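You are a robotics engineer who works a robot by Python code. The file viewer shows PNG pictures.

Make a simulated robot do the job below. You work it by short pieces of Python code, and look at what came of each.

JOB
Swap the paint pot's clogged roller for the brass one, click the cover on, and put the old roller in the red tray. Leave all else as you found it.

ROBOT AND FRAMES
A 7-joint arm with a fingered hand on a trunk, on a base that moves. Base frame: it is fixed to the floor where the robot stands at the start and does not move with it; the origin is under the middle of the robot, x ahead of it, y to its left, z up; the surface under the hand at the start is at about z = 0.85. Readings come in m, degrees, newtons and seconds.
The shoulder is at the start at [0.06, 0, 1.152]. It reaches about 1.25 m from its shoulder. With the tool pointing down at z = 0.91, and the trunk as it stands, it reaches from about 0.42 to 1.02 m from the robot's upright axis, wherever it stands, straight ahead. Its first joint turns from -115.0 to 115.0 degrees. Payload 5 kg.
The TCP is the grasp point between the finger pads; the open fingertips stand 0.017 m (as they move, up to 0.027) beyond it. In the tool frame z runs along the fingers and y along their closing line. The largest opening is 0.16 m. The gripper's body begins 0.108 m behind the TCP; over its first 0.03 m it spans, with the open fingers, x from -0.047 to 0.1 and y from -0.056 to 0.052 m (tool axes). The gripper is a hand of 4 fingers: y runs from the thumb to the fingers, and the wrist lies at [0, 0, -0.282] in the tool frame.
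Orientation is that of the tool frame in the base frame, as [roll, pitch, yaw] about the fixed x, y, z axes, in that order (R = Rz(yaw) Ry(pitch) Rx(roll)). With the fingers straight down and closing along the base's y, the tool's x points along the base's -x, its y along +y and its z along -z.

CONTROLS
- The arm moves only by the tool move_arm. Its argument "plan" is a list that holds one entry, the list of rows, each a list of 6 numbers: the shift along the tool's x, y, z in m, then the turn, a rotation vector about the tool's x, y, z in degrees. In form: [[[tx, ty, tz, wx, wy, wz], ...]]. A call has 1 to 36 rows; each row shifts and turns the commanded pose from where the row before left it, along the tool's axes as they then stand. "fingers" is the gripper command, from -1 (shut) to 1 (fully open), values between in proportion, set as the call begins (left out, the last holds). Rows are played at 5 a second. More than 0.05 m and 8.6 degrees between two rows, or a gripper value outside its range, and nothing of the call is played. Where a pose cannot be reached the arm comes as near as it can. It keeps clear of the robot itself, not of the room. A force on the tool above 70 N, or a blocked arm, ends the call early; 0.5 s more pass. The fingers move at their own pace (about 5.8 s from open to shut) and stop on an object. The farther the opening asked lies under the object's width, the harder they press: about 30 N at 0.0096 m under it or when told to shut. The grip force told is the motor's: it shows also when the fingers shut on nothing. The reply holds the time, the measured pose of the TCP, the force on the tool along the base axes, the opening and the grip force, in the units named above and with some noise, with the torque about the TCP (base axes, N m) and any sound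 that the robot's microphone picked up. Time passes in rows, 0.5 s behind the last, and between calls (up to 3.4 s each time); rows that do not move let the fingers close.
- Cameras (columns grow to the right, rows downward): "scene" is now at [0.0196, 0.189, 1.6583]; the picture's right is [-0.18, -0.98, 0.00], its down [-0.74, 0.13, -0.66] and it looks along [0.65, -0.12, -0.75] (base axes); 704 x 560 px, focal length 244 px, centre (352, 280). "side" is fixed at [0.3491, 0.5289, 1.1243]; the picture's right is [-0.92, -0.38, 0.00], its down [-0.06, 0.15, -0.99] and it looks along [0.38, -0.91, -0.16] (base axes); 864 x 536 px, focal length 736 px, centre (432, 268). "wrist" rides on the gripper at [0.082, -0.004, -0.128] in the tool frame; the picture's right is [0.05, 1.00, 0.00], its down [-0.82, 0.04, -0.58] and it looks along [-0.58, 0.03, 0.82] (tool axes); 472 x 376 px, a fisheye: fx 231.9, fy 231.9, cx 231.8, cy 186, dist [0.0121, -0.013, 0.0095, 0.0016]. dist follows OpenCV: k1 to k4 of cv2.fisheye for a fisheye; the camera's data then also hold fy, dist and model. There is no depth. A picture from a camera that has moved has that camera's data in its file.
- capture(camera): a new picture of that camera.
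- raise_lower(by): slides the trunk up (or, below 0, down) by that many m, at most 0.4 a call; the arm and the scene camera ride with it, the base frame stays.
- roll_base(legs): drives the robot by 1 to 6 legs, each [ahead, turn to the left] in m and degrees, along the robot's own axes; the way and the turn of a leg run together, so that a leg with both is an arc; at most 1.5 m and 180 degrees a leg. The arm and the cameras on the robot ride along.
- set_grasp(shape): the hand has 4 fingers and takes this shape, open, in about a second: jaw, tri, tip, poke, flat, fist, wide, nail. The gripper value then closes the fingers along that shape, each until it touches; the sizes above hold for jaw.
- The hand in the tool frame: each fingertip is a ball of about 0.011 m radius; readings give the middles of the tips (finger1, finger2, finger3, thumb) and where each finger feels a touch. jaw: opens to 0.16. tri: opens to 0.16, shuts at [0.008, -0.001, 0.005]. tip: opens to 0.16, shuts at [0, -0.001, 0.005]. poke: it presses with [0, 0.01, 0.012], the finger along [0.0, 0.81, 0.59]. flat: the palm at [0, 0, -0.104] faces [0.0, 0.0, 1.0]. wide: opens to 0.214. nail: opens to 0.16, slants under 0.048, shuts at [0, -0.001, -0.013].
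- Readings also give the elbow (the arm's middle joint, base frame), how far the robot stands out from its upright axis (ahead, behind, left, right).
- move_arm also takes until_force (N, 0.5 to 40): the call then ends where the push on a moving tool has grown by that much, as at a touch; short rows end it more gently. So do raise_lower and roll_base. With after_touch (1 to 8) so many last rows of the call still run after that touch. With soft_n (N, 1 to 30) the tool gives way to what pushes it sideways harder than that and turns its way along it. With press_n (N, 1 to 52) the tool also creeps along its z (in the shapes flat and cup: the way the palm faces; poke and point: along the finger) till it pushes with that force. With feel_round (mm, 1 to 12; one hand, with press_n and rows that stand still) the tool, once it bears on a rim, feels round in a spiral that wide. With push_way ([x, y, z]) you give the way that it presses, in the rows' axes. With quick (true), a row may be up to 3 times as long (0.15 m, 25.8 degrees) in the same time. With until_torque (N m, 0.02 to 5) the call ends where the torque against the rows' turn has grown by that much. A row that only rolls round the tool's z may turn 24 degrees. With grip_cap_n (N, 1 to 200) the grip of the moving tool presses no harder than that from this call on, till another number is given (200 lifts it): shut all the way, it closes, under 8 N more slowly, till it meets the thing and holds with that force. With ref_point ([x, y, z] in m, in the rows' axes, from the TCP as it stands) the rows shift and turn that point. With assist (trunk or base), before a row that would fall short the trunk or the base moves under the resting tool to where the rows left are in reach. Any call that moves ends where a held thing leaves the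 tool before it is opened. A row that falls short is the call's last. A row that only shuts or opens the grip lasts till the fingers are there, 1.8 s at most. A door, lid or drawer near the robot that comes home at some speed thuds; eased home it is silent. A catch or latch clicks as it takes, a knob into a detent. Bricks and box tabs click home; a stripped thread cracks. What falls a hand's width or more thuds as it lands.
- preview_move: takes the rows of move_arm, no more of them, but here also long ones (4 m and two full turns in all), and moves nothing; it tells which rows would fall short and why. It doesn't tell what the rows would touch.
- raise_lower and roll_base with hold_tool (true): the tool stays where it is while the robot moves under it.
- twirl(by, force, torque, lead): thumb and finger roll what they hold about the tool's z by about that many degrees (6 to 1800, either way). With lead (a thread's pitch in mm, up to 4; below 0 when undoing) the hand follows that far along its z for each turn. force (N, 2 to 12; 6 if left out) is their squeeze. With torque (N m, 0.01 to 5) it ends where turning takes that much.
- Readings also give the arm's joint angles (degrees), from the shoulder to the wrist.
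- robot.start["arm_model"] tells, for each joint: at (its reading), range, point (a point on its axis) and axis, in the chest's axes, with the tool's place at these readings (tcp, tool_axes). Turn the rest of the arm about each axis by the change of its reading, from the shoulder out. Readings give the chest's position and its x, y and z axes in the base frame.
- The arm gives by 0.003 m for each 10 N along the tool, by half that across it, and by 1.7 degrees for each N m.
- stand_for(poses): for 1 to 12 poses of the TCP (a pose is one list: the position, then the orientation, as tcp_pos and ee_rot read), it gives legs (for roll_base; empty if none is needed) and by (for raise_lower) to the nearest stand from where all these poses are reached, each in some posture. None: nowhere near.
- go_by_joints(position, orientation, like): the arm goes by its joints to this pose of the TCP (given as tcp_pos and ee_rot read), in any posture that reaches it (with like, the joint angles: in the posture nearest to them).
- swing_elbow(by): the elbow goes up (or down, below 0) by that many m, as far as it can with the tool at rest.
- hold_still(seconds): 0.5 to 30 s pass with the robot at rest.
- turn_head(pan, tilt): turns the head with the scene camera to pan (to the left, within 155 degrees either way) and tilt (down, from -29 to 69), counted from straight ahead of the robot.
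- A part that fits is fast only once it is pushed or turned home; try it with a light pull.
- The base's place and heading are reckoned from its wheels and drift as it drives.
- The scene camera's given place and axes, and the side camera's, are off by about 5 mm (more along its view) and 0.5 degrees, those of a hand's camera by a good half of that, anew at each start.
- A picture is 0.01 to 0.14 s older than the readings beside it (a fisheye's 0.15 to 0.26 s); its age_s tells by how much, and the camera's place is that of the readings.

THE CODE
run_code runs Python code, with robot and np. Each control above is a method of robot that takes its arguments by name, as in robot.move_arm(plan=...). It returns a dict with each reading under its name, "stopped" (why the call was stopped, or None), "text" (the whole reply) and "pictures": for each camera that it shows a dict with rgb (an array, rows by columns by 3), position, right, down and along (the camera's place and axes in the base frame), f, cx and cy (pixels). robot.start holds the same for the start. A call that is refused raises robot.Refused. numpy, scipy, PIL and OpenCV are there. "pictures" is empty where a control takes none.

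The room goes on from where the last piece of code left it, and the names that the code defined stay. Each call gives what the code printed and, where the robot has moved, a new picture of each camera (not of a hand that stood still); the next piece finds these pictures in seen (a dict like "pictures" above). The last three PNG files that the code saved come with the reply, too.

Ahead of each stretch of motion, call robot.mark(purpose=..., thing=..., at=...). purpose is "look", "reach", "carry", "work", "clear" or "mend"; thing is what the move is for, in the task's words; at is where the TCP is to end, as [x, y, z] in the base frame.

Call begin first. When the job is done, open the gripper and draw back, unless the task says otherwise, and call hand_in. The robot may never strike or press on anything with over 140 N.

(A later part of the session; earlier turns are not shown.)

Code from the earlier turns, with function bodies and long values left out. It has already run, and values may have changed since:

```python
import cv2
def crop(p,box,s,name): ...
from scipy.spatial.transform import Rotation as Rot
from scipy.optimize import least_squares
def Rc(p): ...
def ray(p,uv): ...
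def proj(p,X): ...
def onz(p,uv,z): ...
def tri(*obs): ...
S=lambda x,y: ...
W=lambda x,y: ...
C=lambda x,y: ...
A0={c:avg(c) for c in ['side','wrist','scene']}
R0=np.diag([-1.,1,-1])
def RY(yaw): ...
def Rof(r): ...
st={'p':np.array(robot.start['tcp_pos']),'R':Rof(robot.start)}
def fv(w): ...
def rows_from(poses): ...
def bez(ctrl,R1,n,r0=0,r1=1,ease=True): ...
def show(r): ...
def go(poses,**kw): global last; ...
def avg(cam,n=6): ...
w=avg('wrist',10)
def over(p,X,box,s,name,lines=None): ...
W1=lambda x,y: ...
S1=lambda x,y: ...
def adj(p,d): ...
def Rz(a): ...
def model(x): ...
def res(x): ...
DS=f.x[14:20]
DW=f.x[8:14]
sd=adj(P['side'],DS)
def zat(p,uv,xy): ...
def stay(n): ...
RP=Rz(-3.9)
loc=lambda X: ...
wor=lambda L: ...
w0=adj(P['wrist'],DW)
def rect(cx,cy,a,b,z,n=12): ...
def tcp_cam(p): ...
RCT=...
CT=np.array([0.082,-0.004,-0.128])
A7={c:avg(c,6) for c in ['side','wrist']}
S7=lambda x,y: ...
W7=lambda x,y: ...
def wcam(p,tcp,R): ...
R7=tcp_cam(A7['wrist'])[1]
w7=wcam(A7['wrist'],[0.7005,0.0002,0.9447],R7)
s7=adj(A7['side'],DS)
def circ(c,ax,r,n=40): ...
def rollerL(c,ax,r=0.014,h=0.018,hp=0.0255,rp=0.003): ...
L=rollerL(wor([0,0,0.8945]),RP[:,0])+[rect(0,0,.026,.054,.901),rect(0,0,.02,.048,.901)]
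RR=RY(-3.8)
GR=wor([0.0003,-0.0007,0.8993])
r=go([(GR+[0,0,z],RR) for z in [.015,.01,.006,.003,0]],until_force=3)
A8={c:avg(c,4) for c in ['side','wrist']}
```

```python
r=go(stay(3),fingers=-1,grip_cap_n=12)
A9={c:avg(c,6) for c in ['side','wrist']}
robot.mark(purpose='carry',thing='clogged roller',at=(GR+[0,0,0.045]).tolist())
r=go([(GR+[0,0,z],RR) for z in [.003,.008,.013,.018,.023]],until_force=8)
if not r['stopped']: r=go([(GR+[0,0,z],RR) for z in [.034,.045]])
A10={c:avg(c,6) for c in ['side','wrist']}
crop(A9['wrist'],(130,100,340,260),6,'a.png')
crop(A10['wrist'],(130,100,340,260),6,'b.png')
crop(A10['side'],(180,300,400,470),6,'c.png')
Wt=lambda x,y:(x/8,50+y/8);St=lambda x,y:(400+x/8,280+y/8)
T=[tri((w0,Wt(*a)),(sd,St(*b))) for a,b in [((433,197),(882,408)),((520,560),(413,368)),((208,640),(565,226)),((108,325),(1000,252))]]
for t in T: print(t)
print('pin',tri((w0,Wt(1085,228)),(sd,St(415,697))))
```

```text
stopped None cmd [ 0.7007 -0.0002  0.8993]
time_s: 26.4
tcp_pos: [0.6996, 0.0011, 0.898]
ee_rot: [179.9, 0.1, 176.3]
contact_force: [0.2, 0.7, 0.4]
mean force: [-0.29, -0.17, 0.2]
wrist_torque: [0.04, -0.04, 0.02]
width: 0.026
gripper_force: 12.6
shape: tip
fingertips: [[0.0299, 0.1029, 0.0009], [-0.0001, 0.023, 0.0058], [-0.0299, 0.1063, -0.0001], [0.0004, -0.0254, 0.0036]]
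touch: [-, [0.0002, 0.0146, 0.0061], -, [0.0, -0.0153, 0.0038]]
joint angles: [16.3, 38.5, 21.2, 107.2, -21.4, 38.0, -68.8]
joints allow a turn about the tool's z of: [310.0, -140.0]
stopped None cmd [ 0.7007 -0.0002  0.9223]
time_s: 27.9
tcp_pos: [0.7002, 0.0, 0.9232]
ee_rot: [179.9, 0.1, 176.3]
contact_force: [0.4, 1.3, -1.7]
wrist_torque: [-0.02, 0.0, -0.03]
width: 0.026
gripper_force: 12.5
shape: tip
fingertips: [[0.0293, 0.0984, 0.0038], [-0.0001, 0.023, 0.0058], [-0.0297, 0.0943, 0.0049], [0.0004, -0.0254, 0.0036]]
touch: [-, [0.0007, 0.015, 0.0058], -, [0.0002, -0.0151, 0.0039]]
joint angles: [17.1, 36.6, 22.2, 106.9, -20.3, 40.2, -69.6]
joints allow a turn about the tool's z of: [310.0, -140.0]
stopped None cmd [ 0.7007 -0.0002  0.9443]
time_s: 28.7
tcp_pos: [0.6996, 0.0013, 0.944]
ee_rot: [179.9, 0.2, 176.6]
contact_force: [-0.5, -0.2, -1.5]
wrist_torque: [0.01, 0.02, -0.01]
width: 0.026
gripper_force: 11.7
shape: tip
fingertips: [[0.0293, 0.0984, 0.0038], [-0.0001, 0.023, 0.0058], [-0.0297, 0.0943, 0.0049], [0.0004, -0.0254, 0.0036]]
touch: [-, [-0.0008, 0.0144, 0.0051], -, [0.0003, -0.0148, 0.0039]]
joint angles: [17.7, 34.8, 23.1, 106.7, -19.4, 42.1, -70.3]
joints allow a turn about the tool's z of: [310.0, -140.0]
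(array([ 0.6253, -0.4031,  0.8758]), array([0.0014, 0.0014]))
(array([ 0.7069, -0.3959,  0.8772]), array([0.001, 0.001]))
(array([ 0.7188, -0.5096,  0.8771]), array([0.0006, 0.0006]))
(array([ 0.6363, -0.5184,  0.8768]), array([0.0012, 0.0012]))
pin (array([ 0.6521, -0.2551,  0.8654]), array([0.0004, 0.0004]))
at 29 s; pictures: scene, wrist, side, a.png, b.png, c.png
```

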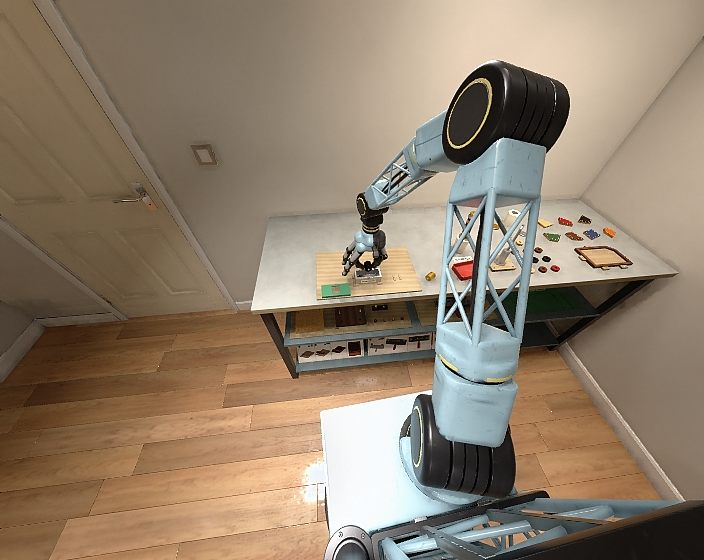

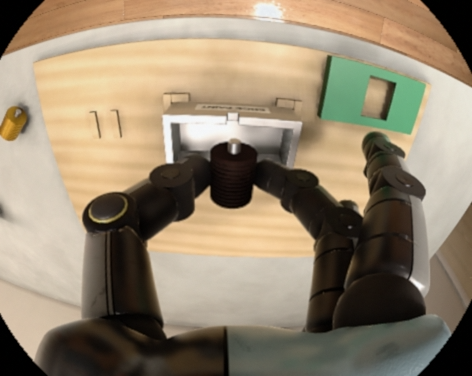

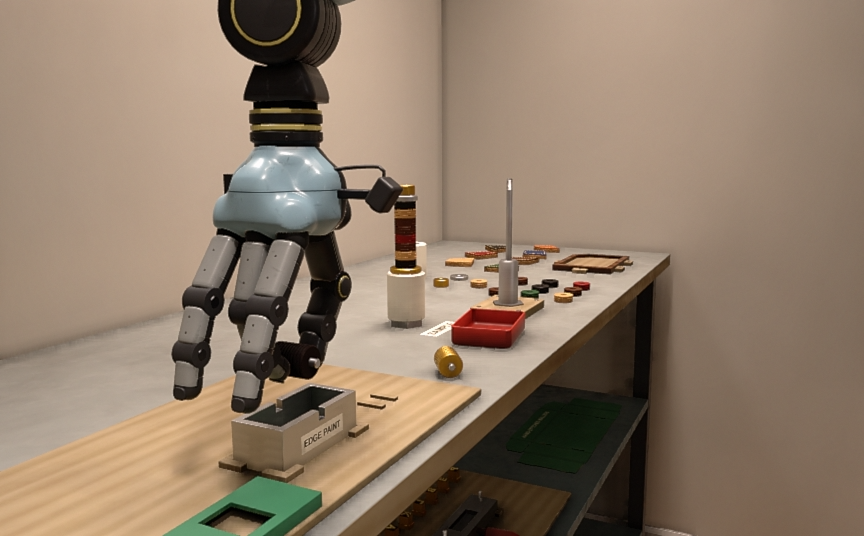

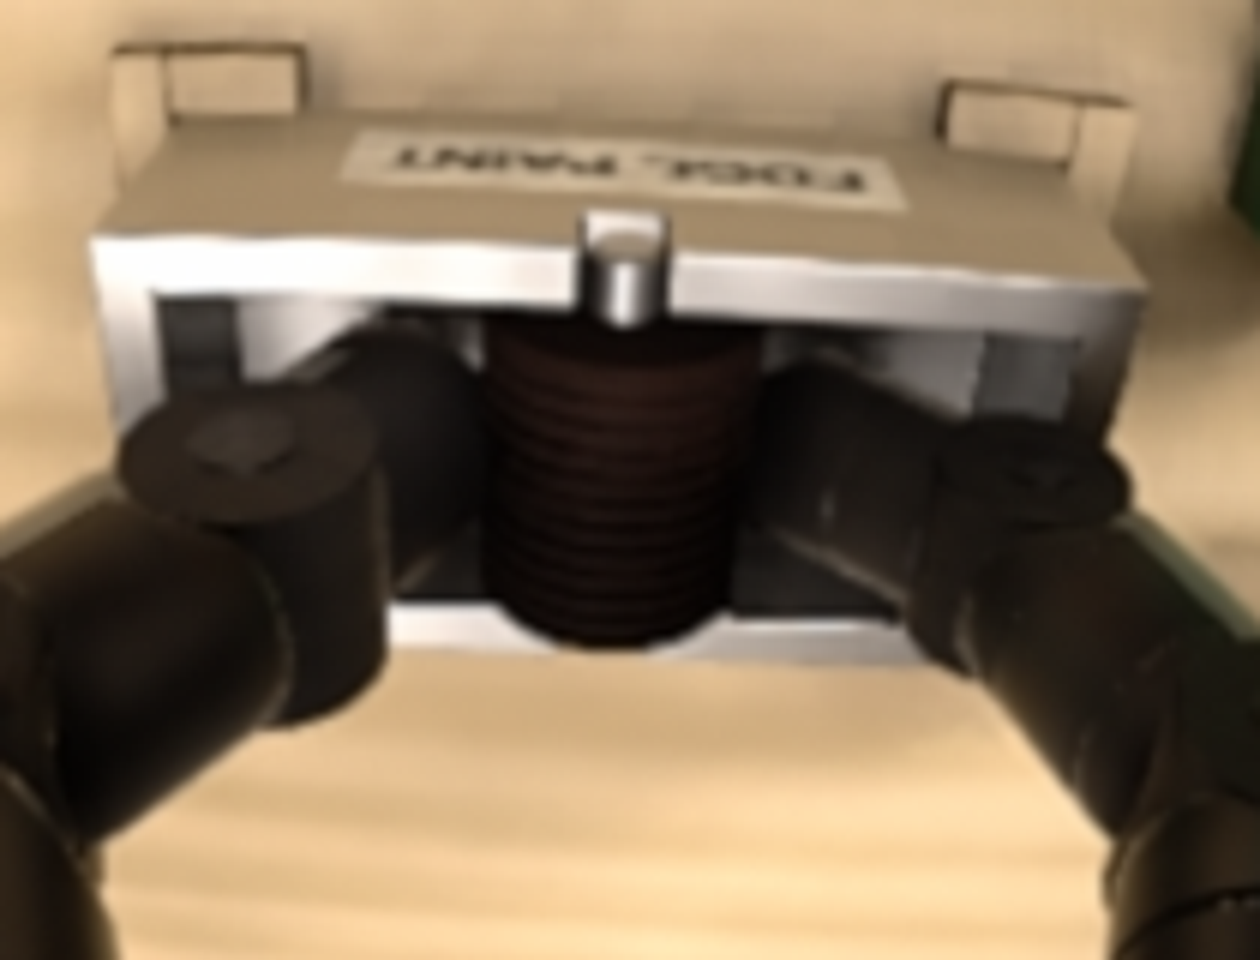

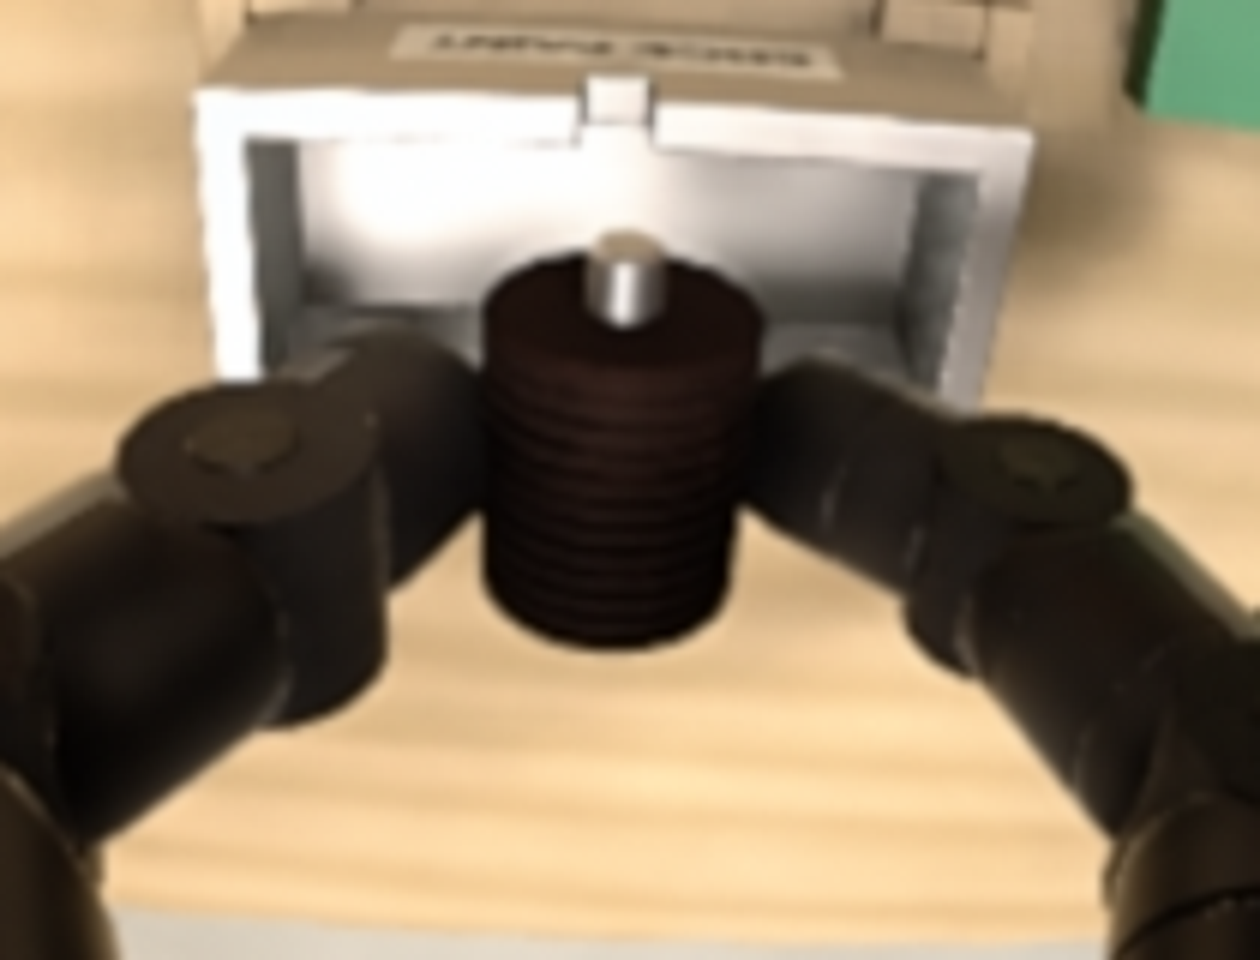

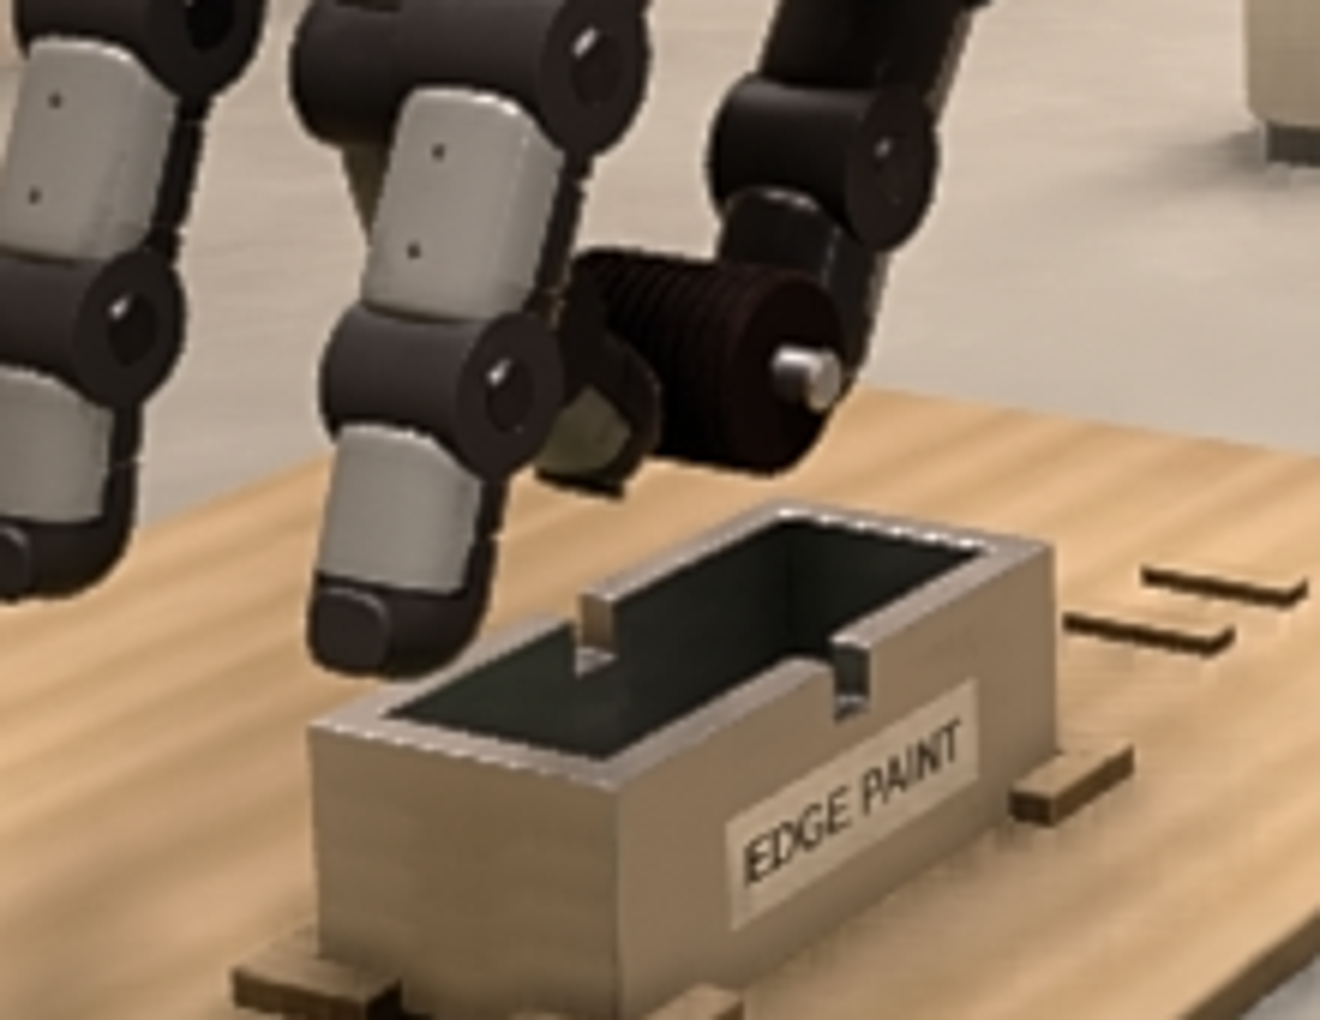

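```python
print('post',onz(sd,(508,302),0.865),'sample',onz(sd,(406,324),0.85))
RT=RY(5.6);TT=np.array([0.672,-0.459,0.873])
robot.mark(purpose='carry',thing='clogged roller',at=TT.tolist())
ps=bez([[0.69,-0.15,0.975],[0.672,-0.47,0.975],TT+[0,0,0.035]],RT,17)
print(robot.preview_move(plan=[rows_from(ps)])['text']);print(np.array([p for p,_ in ps]))
r=go(ps)
A11={c:avg(c,4) for c in ['side','wrist']}
crop(A11['wrist'],(100,60,380,260),5,'a.png')
crop(A11['side'],(400,230,560,390),7,'b.png')
```

```text
post [ 0.6938 -0.6267  0.865 ] sample [ 0.8147 -0.4825  0.85  ]
every row is in reach
fingertips at the last pose, as now bent (base frame): [[0.634, -0.364, 0.903], [0.671, -0.436, 0.901], [0.694, -0.362, 0.903], [0.676, -0.484, 0.902]]
[[ 0.6998 -0.0118  0.9466]
 [ 0.6986 -0.0295  0.9496]
 [ 0.6971 -0.0526  0.9529]
 [ 0.6953 -0.0803  0.9562]
 [ 0.6933 -0.1117  0.9592]
 [ 0.6911 -0.146   0.9616]
 [ 0.6888 -0.1824  0.9632]
 [ 0.6865 -0.2201  0.964 ]
 [ 0.6842 -0.2582  0.9638]
 [ 0.682  -0.2959  0.9625]
 [ 0.6798 -0.3323  0.9599]
 [ 0.6778 -0.3665  0.9559]
 [ 0.6759 -0.3975  0.9502]
 [ 0.6743 -0.4243  0.9426]
 [ 0.673  -0.4452  0.9325]
 [ 0.6722 -0.4574  0.9196]
 [ 0.672  -0.459   0.908 ]]
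stopped None cmd [ 0.672 -0.459  0.908]
time_s: 32.7
tcp_pos: [0.6725, -0.4584, 0.9057]
ee_rot: [179.8, 0.0, -174.1]
contact_force: [0.3, -0.7, -3.5]
wrist_torque: [-0.03, 0.0, 0.01]
width: 0.026
gripper_force: 11.9
shape: tip
fingertips: [[0.0293, 0.0984, 0.0038], [-0.0001, 0.023, 0.0058], [-0.0297, 0.0943, 0.0049], [0.0004, -0.0254, 0.0036]]
touch: [-, [-0.0002, 0.015, 0.006], -, [-0.0006, -0.0145, 0.004]]
joint angles: [51.3, 48.9, 22.5, 84.9, -21.8, 50.6, -117.6]
joints allow a turn about the tool's z of: [340.0, -80.0]
at 33 s; pictures: scene, wrist, side, a.png, b.png
```

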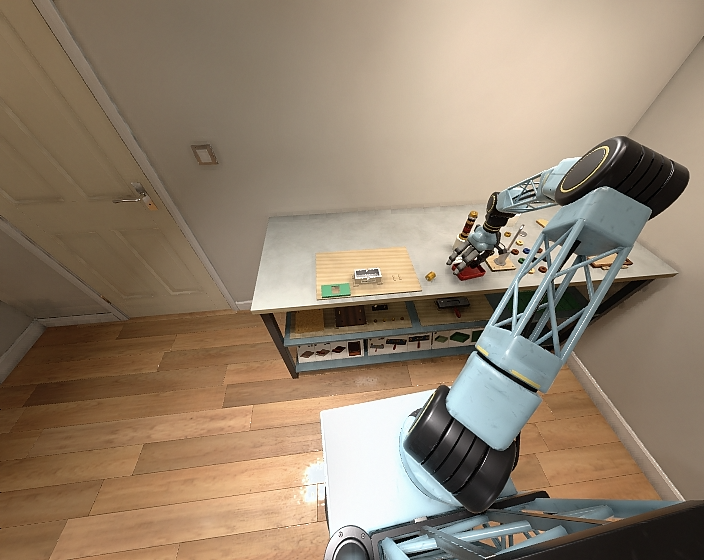

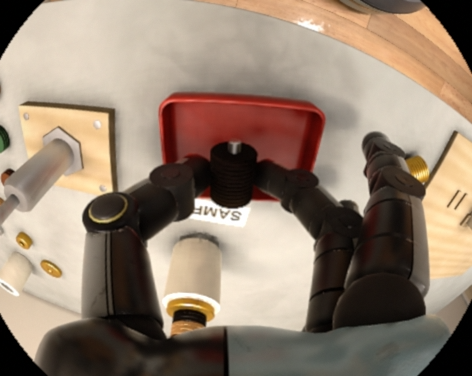

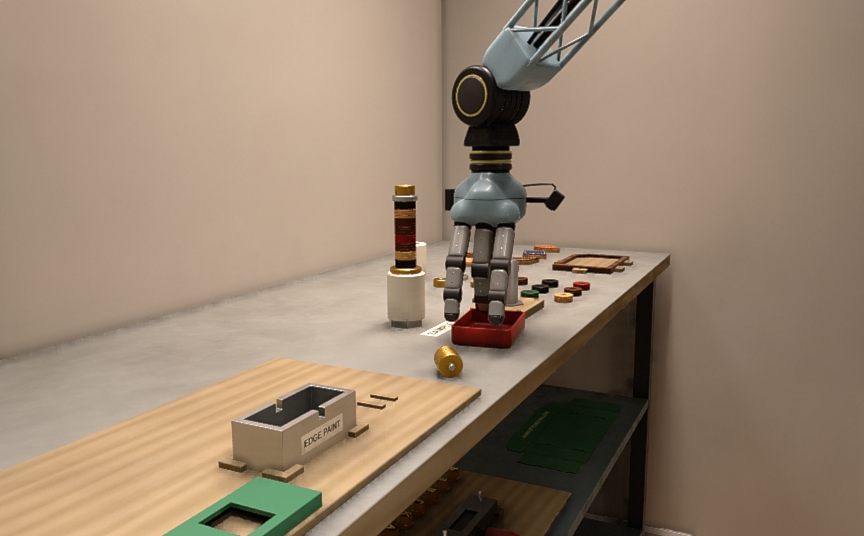

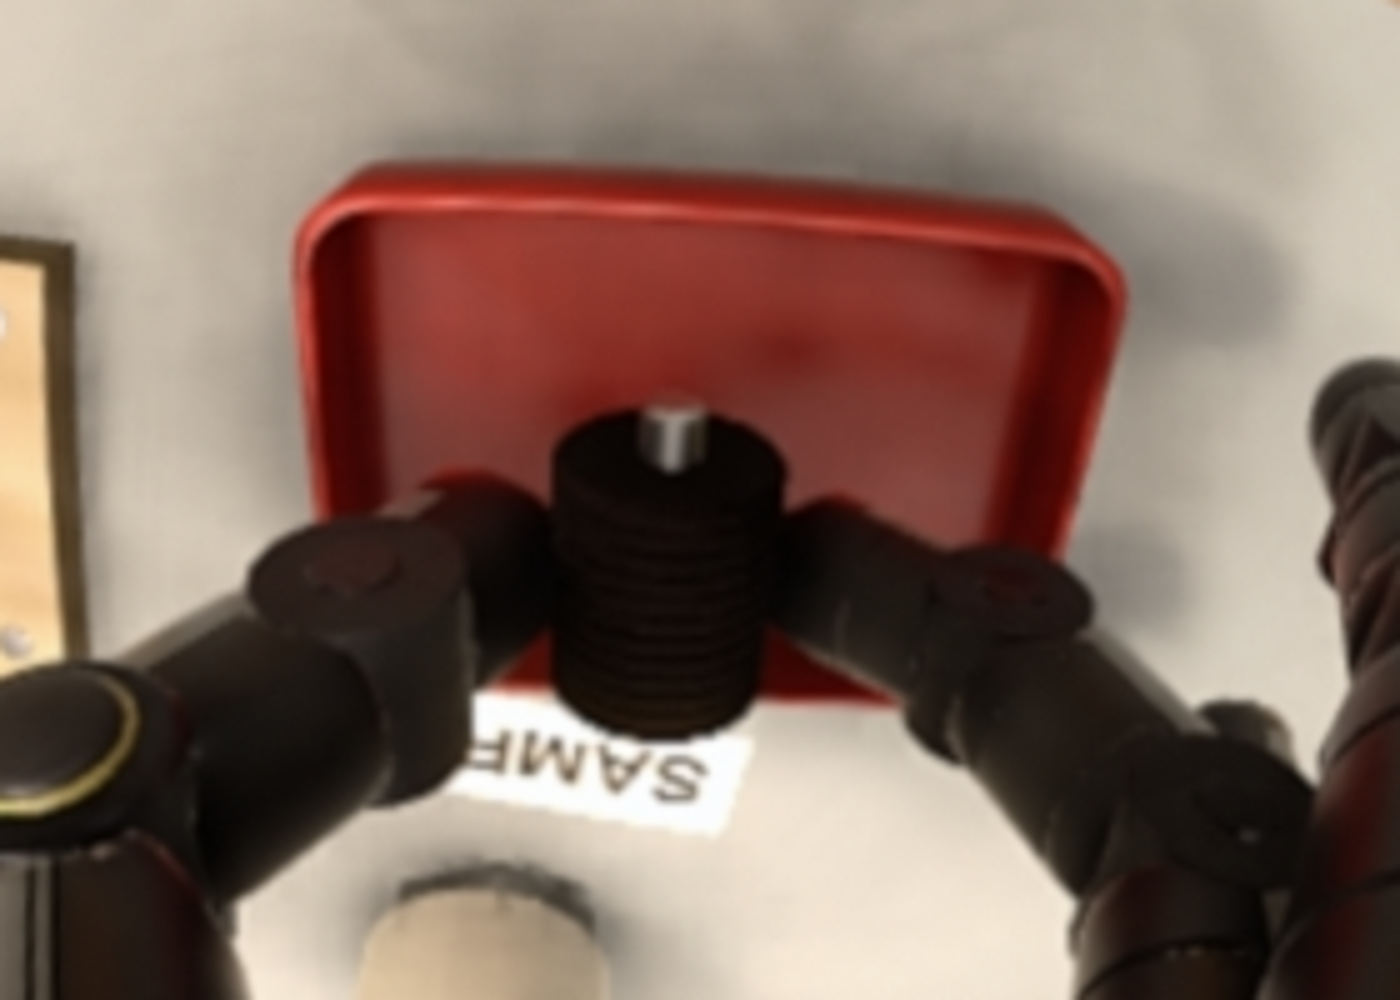

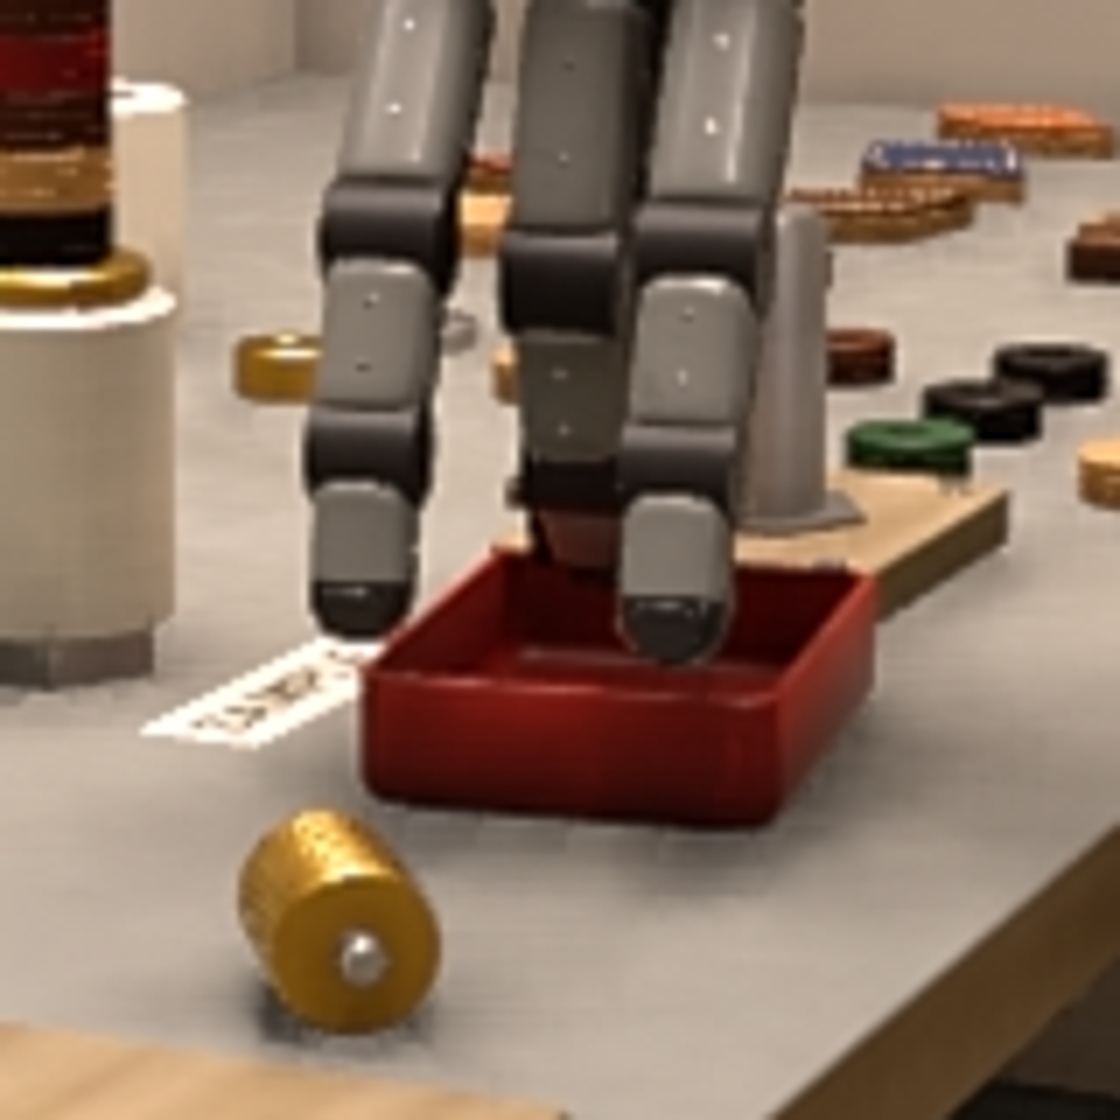

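```python
w11=wcam(A11['wrist'],st['p'],tcp_cam(A11['wrist'])[1])
for b in [(312,400),(1098,400),(700,208),(830,700)]: print((onz(w11,(100+b[0]/5,60+b[1]/5),0.877)-st['p'])@RT)
TT=TT+[0,0.002,0]
r=go([(np.r_[TT[:2],z],RT) for z in [.903,.898,.893,.888,.883,.879,.877,.875,.873,.871,.869]],until_force=2.5)
```

```text
[ 0.0103 -0.054   0.031 ]
[0.0182 0.0675 0.031 ]
[0.0423 0.0033 0.031 ]
[-0.0431  0.0329  0.031 ]
stopped stopped in row 10: the force on the tool changed by as much as was asked; the commanded pose now lies on the row's line, as far along as the tool got cmd [ 0.6736 -0.4558  0.8734]
time_s: 35.3
tcp_pos: [0.6736, -0.4558, 0.8734]
ee_rot: [179.9, 0.0, -174.2]
contact_force: [-0.4, 0.1, -1.1]
wrist_torque: [0.01, 0.01, 0.02]
width: 0.026
gripper_force: 12.3
shape: tip
fingertips: [[0.0293, 0.0984, 0.0038], [-0.0001, 0.023, 0.0058], [-0.0297, 0.0943, 0.0049], [0.0004, -0.0254, 0.0036]]
touch: [-, [0.0002, 0.0147, 0.0054], -, [0.0003, -0.0154, 0.0037]]
joint angles: [50.6, 51.1, 21.7, 85.3, -22.6, 48.0, -116.8]
joints allow a turn about the tool's z of: [340.0, -80.0]
stopped in row 10: the force on the tool changed by as much as was asked; the commanded pose now lies on the row's line, as far along as the tool got
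at 35 s; pictures: scene, wrist, side
```

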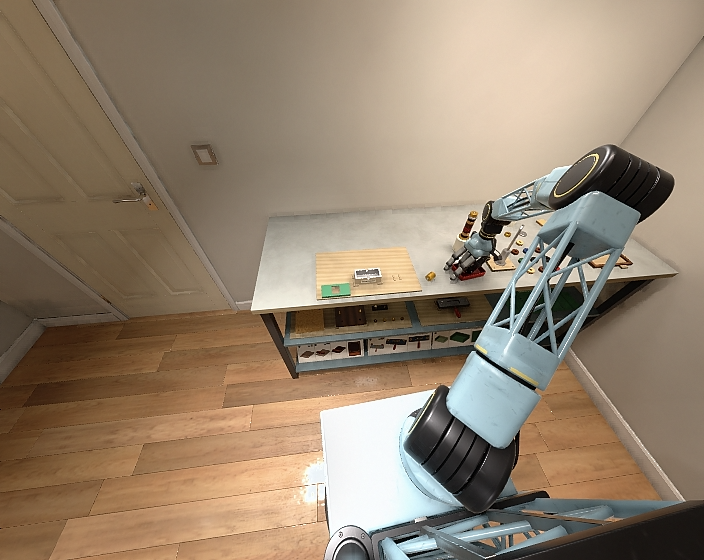

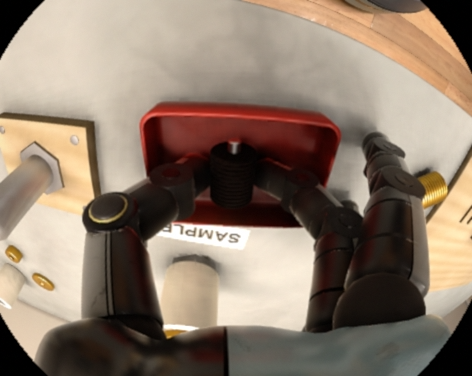

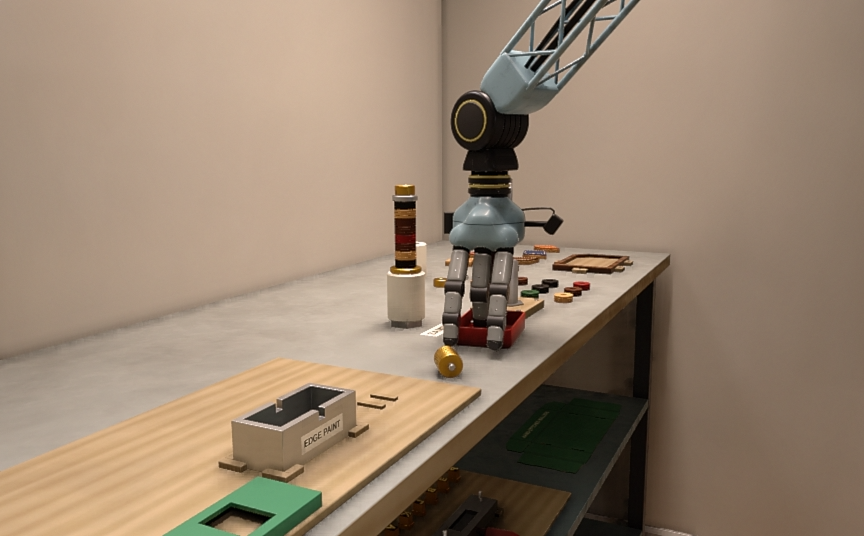

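```python
from scipy.spatial import ConvexHull
def brass_contour(p,c,rad=30,s=4):
    u,v=proj(p,c)[0];x0=int(max(0,u-rad));y0=int(max(0,v-rad))
    im=p['rgb'][y0:y0+2*rad,x0:x0+2*rad];im=cv2.resize(im,None,fx=s,fy=s,interpolation=cv2.INTER_CUBIC)
    h=cv2.cvtColor(im,cv2.COLOR_RGB2HSV);m=((h[...,1]>125)&(h[...,0]>14)&(h[...,0]<32)).astype(np.uint8)
    m=cv2.morphologyEx(m,cv2.MORPH_CLOSE,np.ones((9,9)))
    cs,_=cv2.findContours(m,cv2.RETR_EXTERNAL,cv2.CHAIN_APPROX_NONE);c=max(cs,key=cv2.contourArea);c=cv2.convexHull(c)[:,0]
    return (c+0.5)/s+[x0,y0]
def sil_res(p,pts,c,ax,r=0.015,h=0.018):
    uv=proj(p,np.vstack(rollerL(c,ax,r,h)[:2]));H=ConvexHull(uv).equations
    return (pts@H[:,:2].T+H[:,2]).max(1)
c0=np.array([0.666,-0.277,0.865])
views=[adj(A0['wrist'],DW),adj(w,DW),w7,adj(A0['side'],DS)]
cs=[brass_contour(v,c0,22) for v in views]
axf=lambda a:np.array([np.cos(np.radians(a)),np.sin(np.radians(a)),0])
f=least_squares(lambda x:np.concatenate([sil_res(v,c,x[:3],axf(x[3]),x[4],x[5]) for v,c in zip(views,cs)]),np.r_[c0,-57,.015,.018],x_scale='jac',loss='soft_l1')
print(f.x,np.std(f.fun));BR=f.x.copy()
L=rollerL(BR[:3],axf(BR[3]),.015)
over(views[0],None,(95,60,155,115),12,'a.png',L);over(views[3],None,(420,335,480,390),12,'b.png',L)
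for y in (0.085,0.098,0.125):
    for x in(-.03,.03): print(loc(BR[:3]+RY(BR[3])@[x,y,0]))
```

```text
[  0.6647  -0.2754   0.8646 -59.758    0.0146   0.0164] 0.6019015476271092
[ 0.0703 -0.2548  0.8646]
[ 0.0366 -0.2052  0.8646]
[ 0.0811 -0.2475  0.8646]
[ 0.0474 -0.1979  0.8646]
[ 0.1034 -0.2324  0.8646]
[ 0.0698 -0.1827  0.8646]
at 35 s; pictures: a.png, b.png
```

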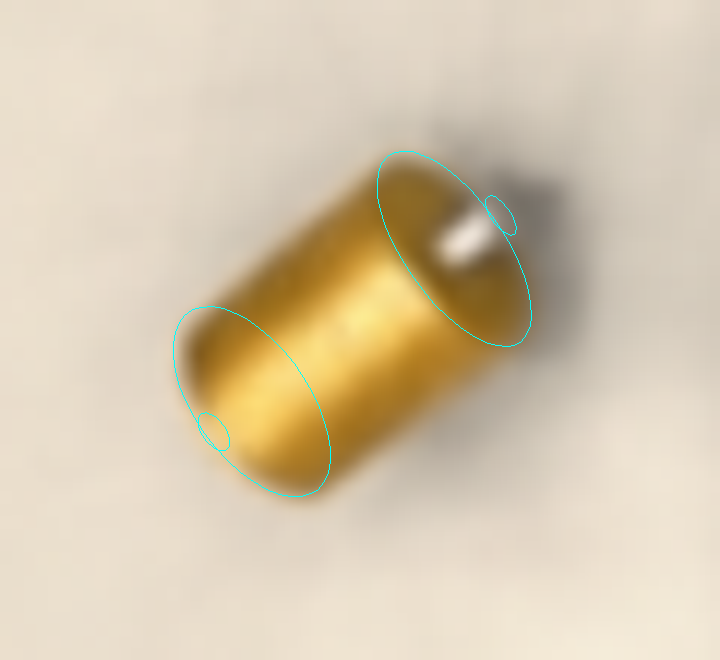

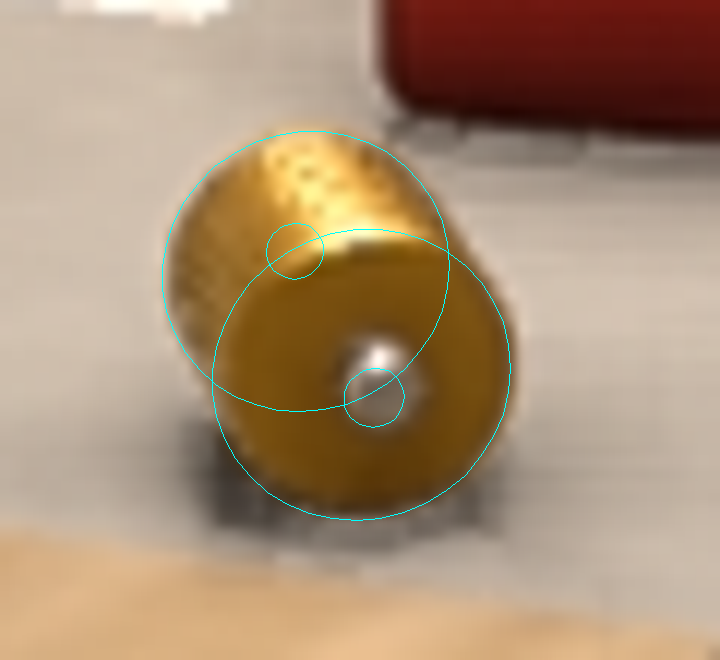

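```python
st['p']=np.array([0.6724,-0.4566,0.873]);st['R']=Rot.from_euler('xyz',[179.87,0.0,-174.15],degrees=True).as_matrix()
robot.mark(purpose='clear',thing='clogged roller',at=(st['p']+[0,0,0.04]).tolist())
r=go(stay(2),fingers=fv(0.039))
p0=st['p'].copy();Rk=st['R'].copy()
r=go([(p0+[0,0,z],Rk) for z in [.006,.018,.032,.042]])
RB=RY(-59)@Rot.from_euler('x',-4,degrees=True).as_matrix()
GB=np.r_[BR[:2],0.865]-RB@[0,0,0.0062]
robot.mark(purpose='reach',thing='brass roller',at=GB.tolist())
r=go(bez([p0+[0,0.03,0.07],GB+[0,-0.02,0.075],GB+[0,0,0.04]],RB,12,0,0.95),fingers=fv(0.046))
A12={c:avg(c,6) for c in ['side','wrist']}
print(tcp_cam(A12['wrist'])[0])
crop(A12['wrist'],(130,80,340,240),6,'a.png')
crop(A12['side'],(380,260,560,400),7,'b.png')
```

```text
stopped None cmd [ 0.6724 -0.4566  0.873 ]
time_s: 37.0
tcp_pos: [0.6736, -0.4561, 0.8734]
ee_rot: [179.9, 0.0, -174.2]
contact_force: [0.0, 0.0, 0.8]
mean force: [-0.15, 0.17, 0.31]
wrist_torque: [-0.03, -0.02, -0.04]
width: 0.0389
gripper_force: 0.1
shape: tip
fingertips: [[0.0307, 0.1208, -0.0113], [0.0005, 0.0302, 0.0058], [-0.0299, 0.124, -0.0141], [0.0008, -0.0333, 0.0037]]
touch: [-, -, -, [0.0, -0.0368, 0.0189]]
joint angles: [50.6, 51.2, 21.7, 85.3, -22.6, 48.0, -116.8]
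joints allow a turn about the tool's z of: [340.0, -80.0]
stopped None cmd [ 0.6724 -0.4566  0.915 ]
time_s: 38.2
tcp_pos: [0.6743, -0.4562, 0.915]
ee_rot: [179.9, 0.0, -174.1]
contact_force: [-0.6, 0.0, 0.9]
wrist_torque: [0.03, 0.0, 0.01]
width: 0.0384
gripper_force: 0.1
shape: tip
fingertips: [[0.0297, 0.1254, -0.0161], [0.0005, 0.0302, 0.0058], [-0.0296, 0.1241, -0.015], [0.0004, -0.0328, 0.0041]]
joint angles: [51.2, 48.2, 22.7, 85.0, -21.5, 51.2, -117.6]
joints allow a turn about the tool's z of: [340.0, -80.0]
stopped None cmd [ 0.6643 -0.2756  0.9112]
time_s: 41.0
tcp_pos: [0.6644, -0.2758, 0.9116]
ee_rot: [176.1, -0.1, 121.0]
contact_force: [0.9, -0.2, 0.3]
wrist_torque: [0.0, 0.01, 0.0]
width: 0.0444
gripper_force: 0.1
shape: tip
fingertips: [[0.0297, 0.1254, -0.0161], [0.0002, 0.0331, 0.0058], [-0.0296, 0.1241, -0.015], [0.0006, -0.0347, 0.0038]]
joint angles: [33.2, 37.1, 9.6, 104.7, -4.1, 36.4, -53.4]
joints allow a turn about the tool's z of: [280.0, -160.0]
[ 0.6661 -0.2778  0.9102]
at 41 s; pictures: scene, wrist, side, a.png, b.png
```

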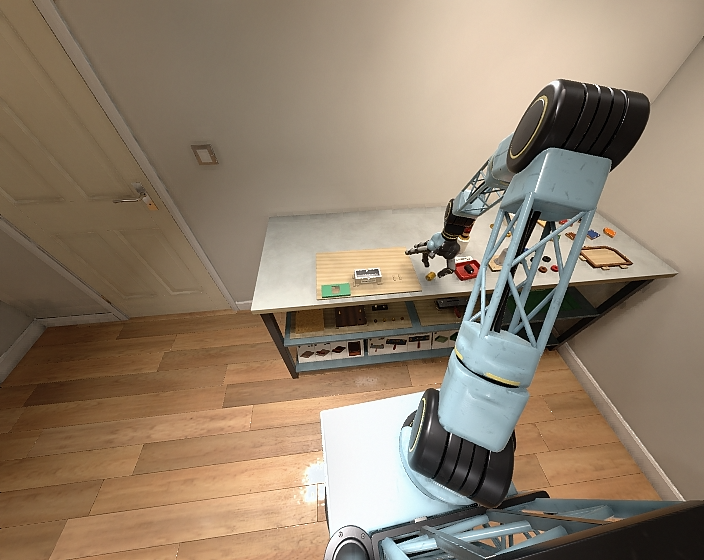

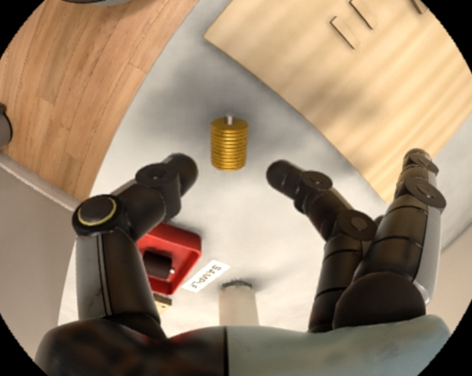

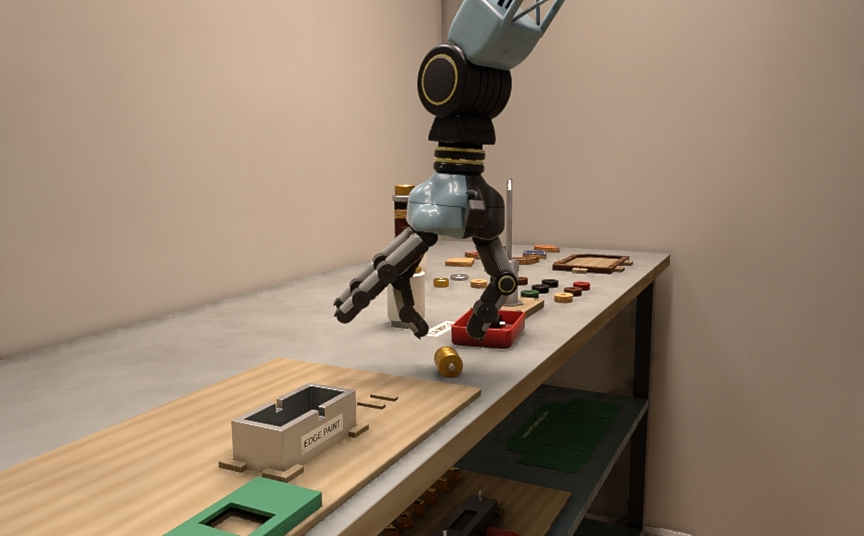

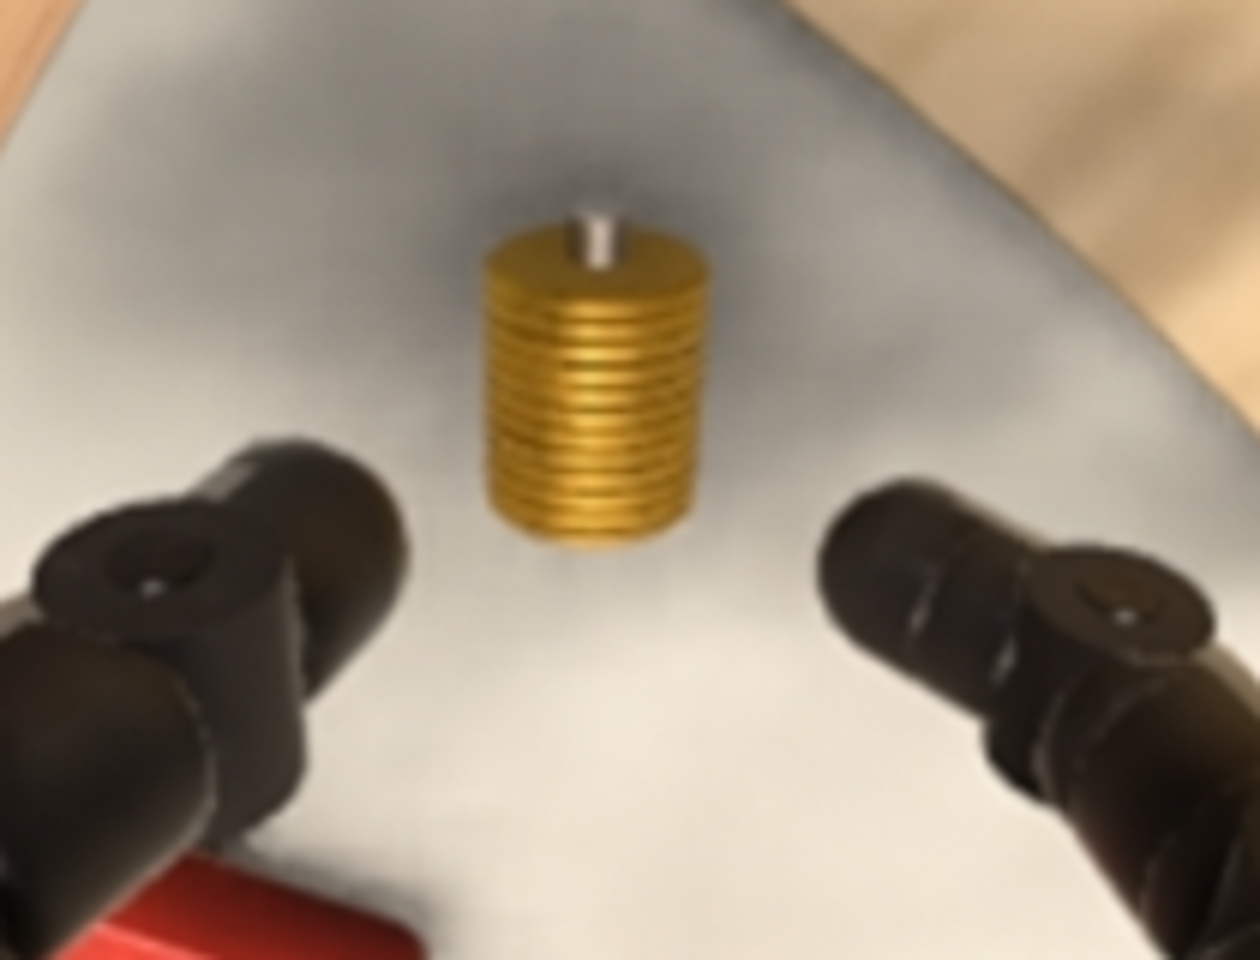

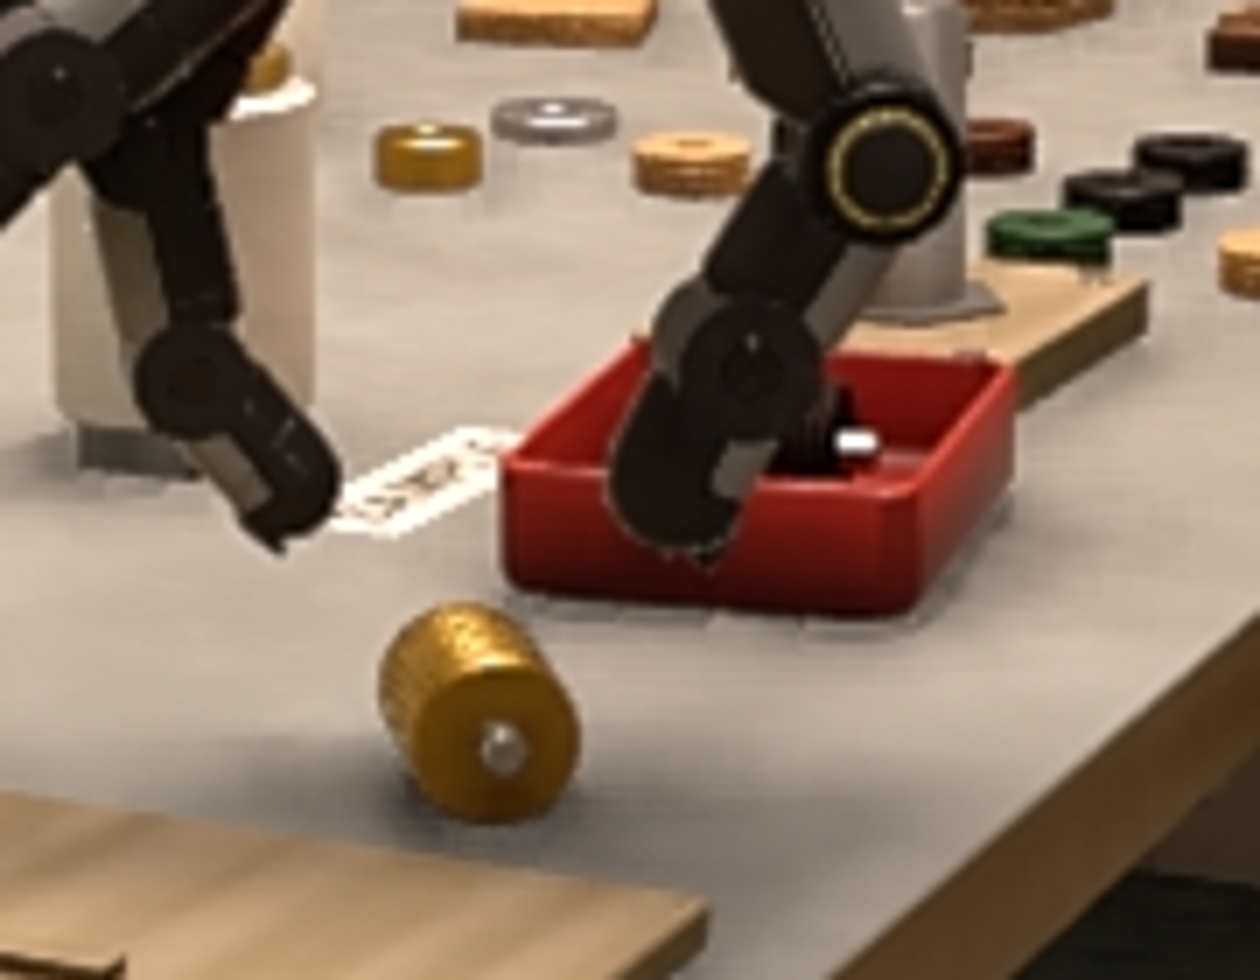

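```python
w12=wcam(A12['wrist'],st['p'],st['R'])
c12=brass_contour(w12,BR[:3],40)
f=least_squares(lambda x:sil_res(w12,c12,[x[0],x[1],.865],axf(x[2]),x[3],x[4]),np.r_[BR[:2],-59,.015,.018],x_scale='jac',loss='soft_l1',f_scale=0.3)
print(f.x,np.std(f.fun),(np.r_[f.x[:2],.865]-np.r_[BR[:2],.865])@RB);B2=f.x.copy()
over(w12,None,(190,100,270,180),12,'a.png',rollerL([*B2[:2],.865],axf(B2[2]),B2[3],B2[4]))
wt=lambda p:wcam(p,[0,0,0],R0)
over(wt(A10['wrist']),None,(190,125,280,215),12,'b.png',rollerL([0,0,-0.0052],axf(0),B2[3],B2[4]))
```

```text
[  0.6637  -0.2732 -57.8963   0.0144   0.0175] 0.149634929900552 [0.0025 0.0003 0.    ]
at 41 s; pictures: a.png, b.png
```

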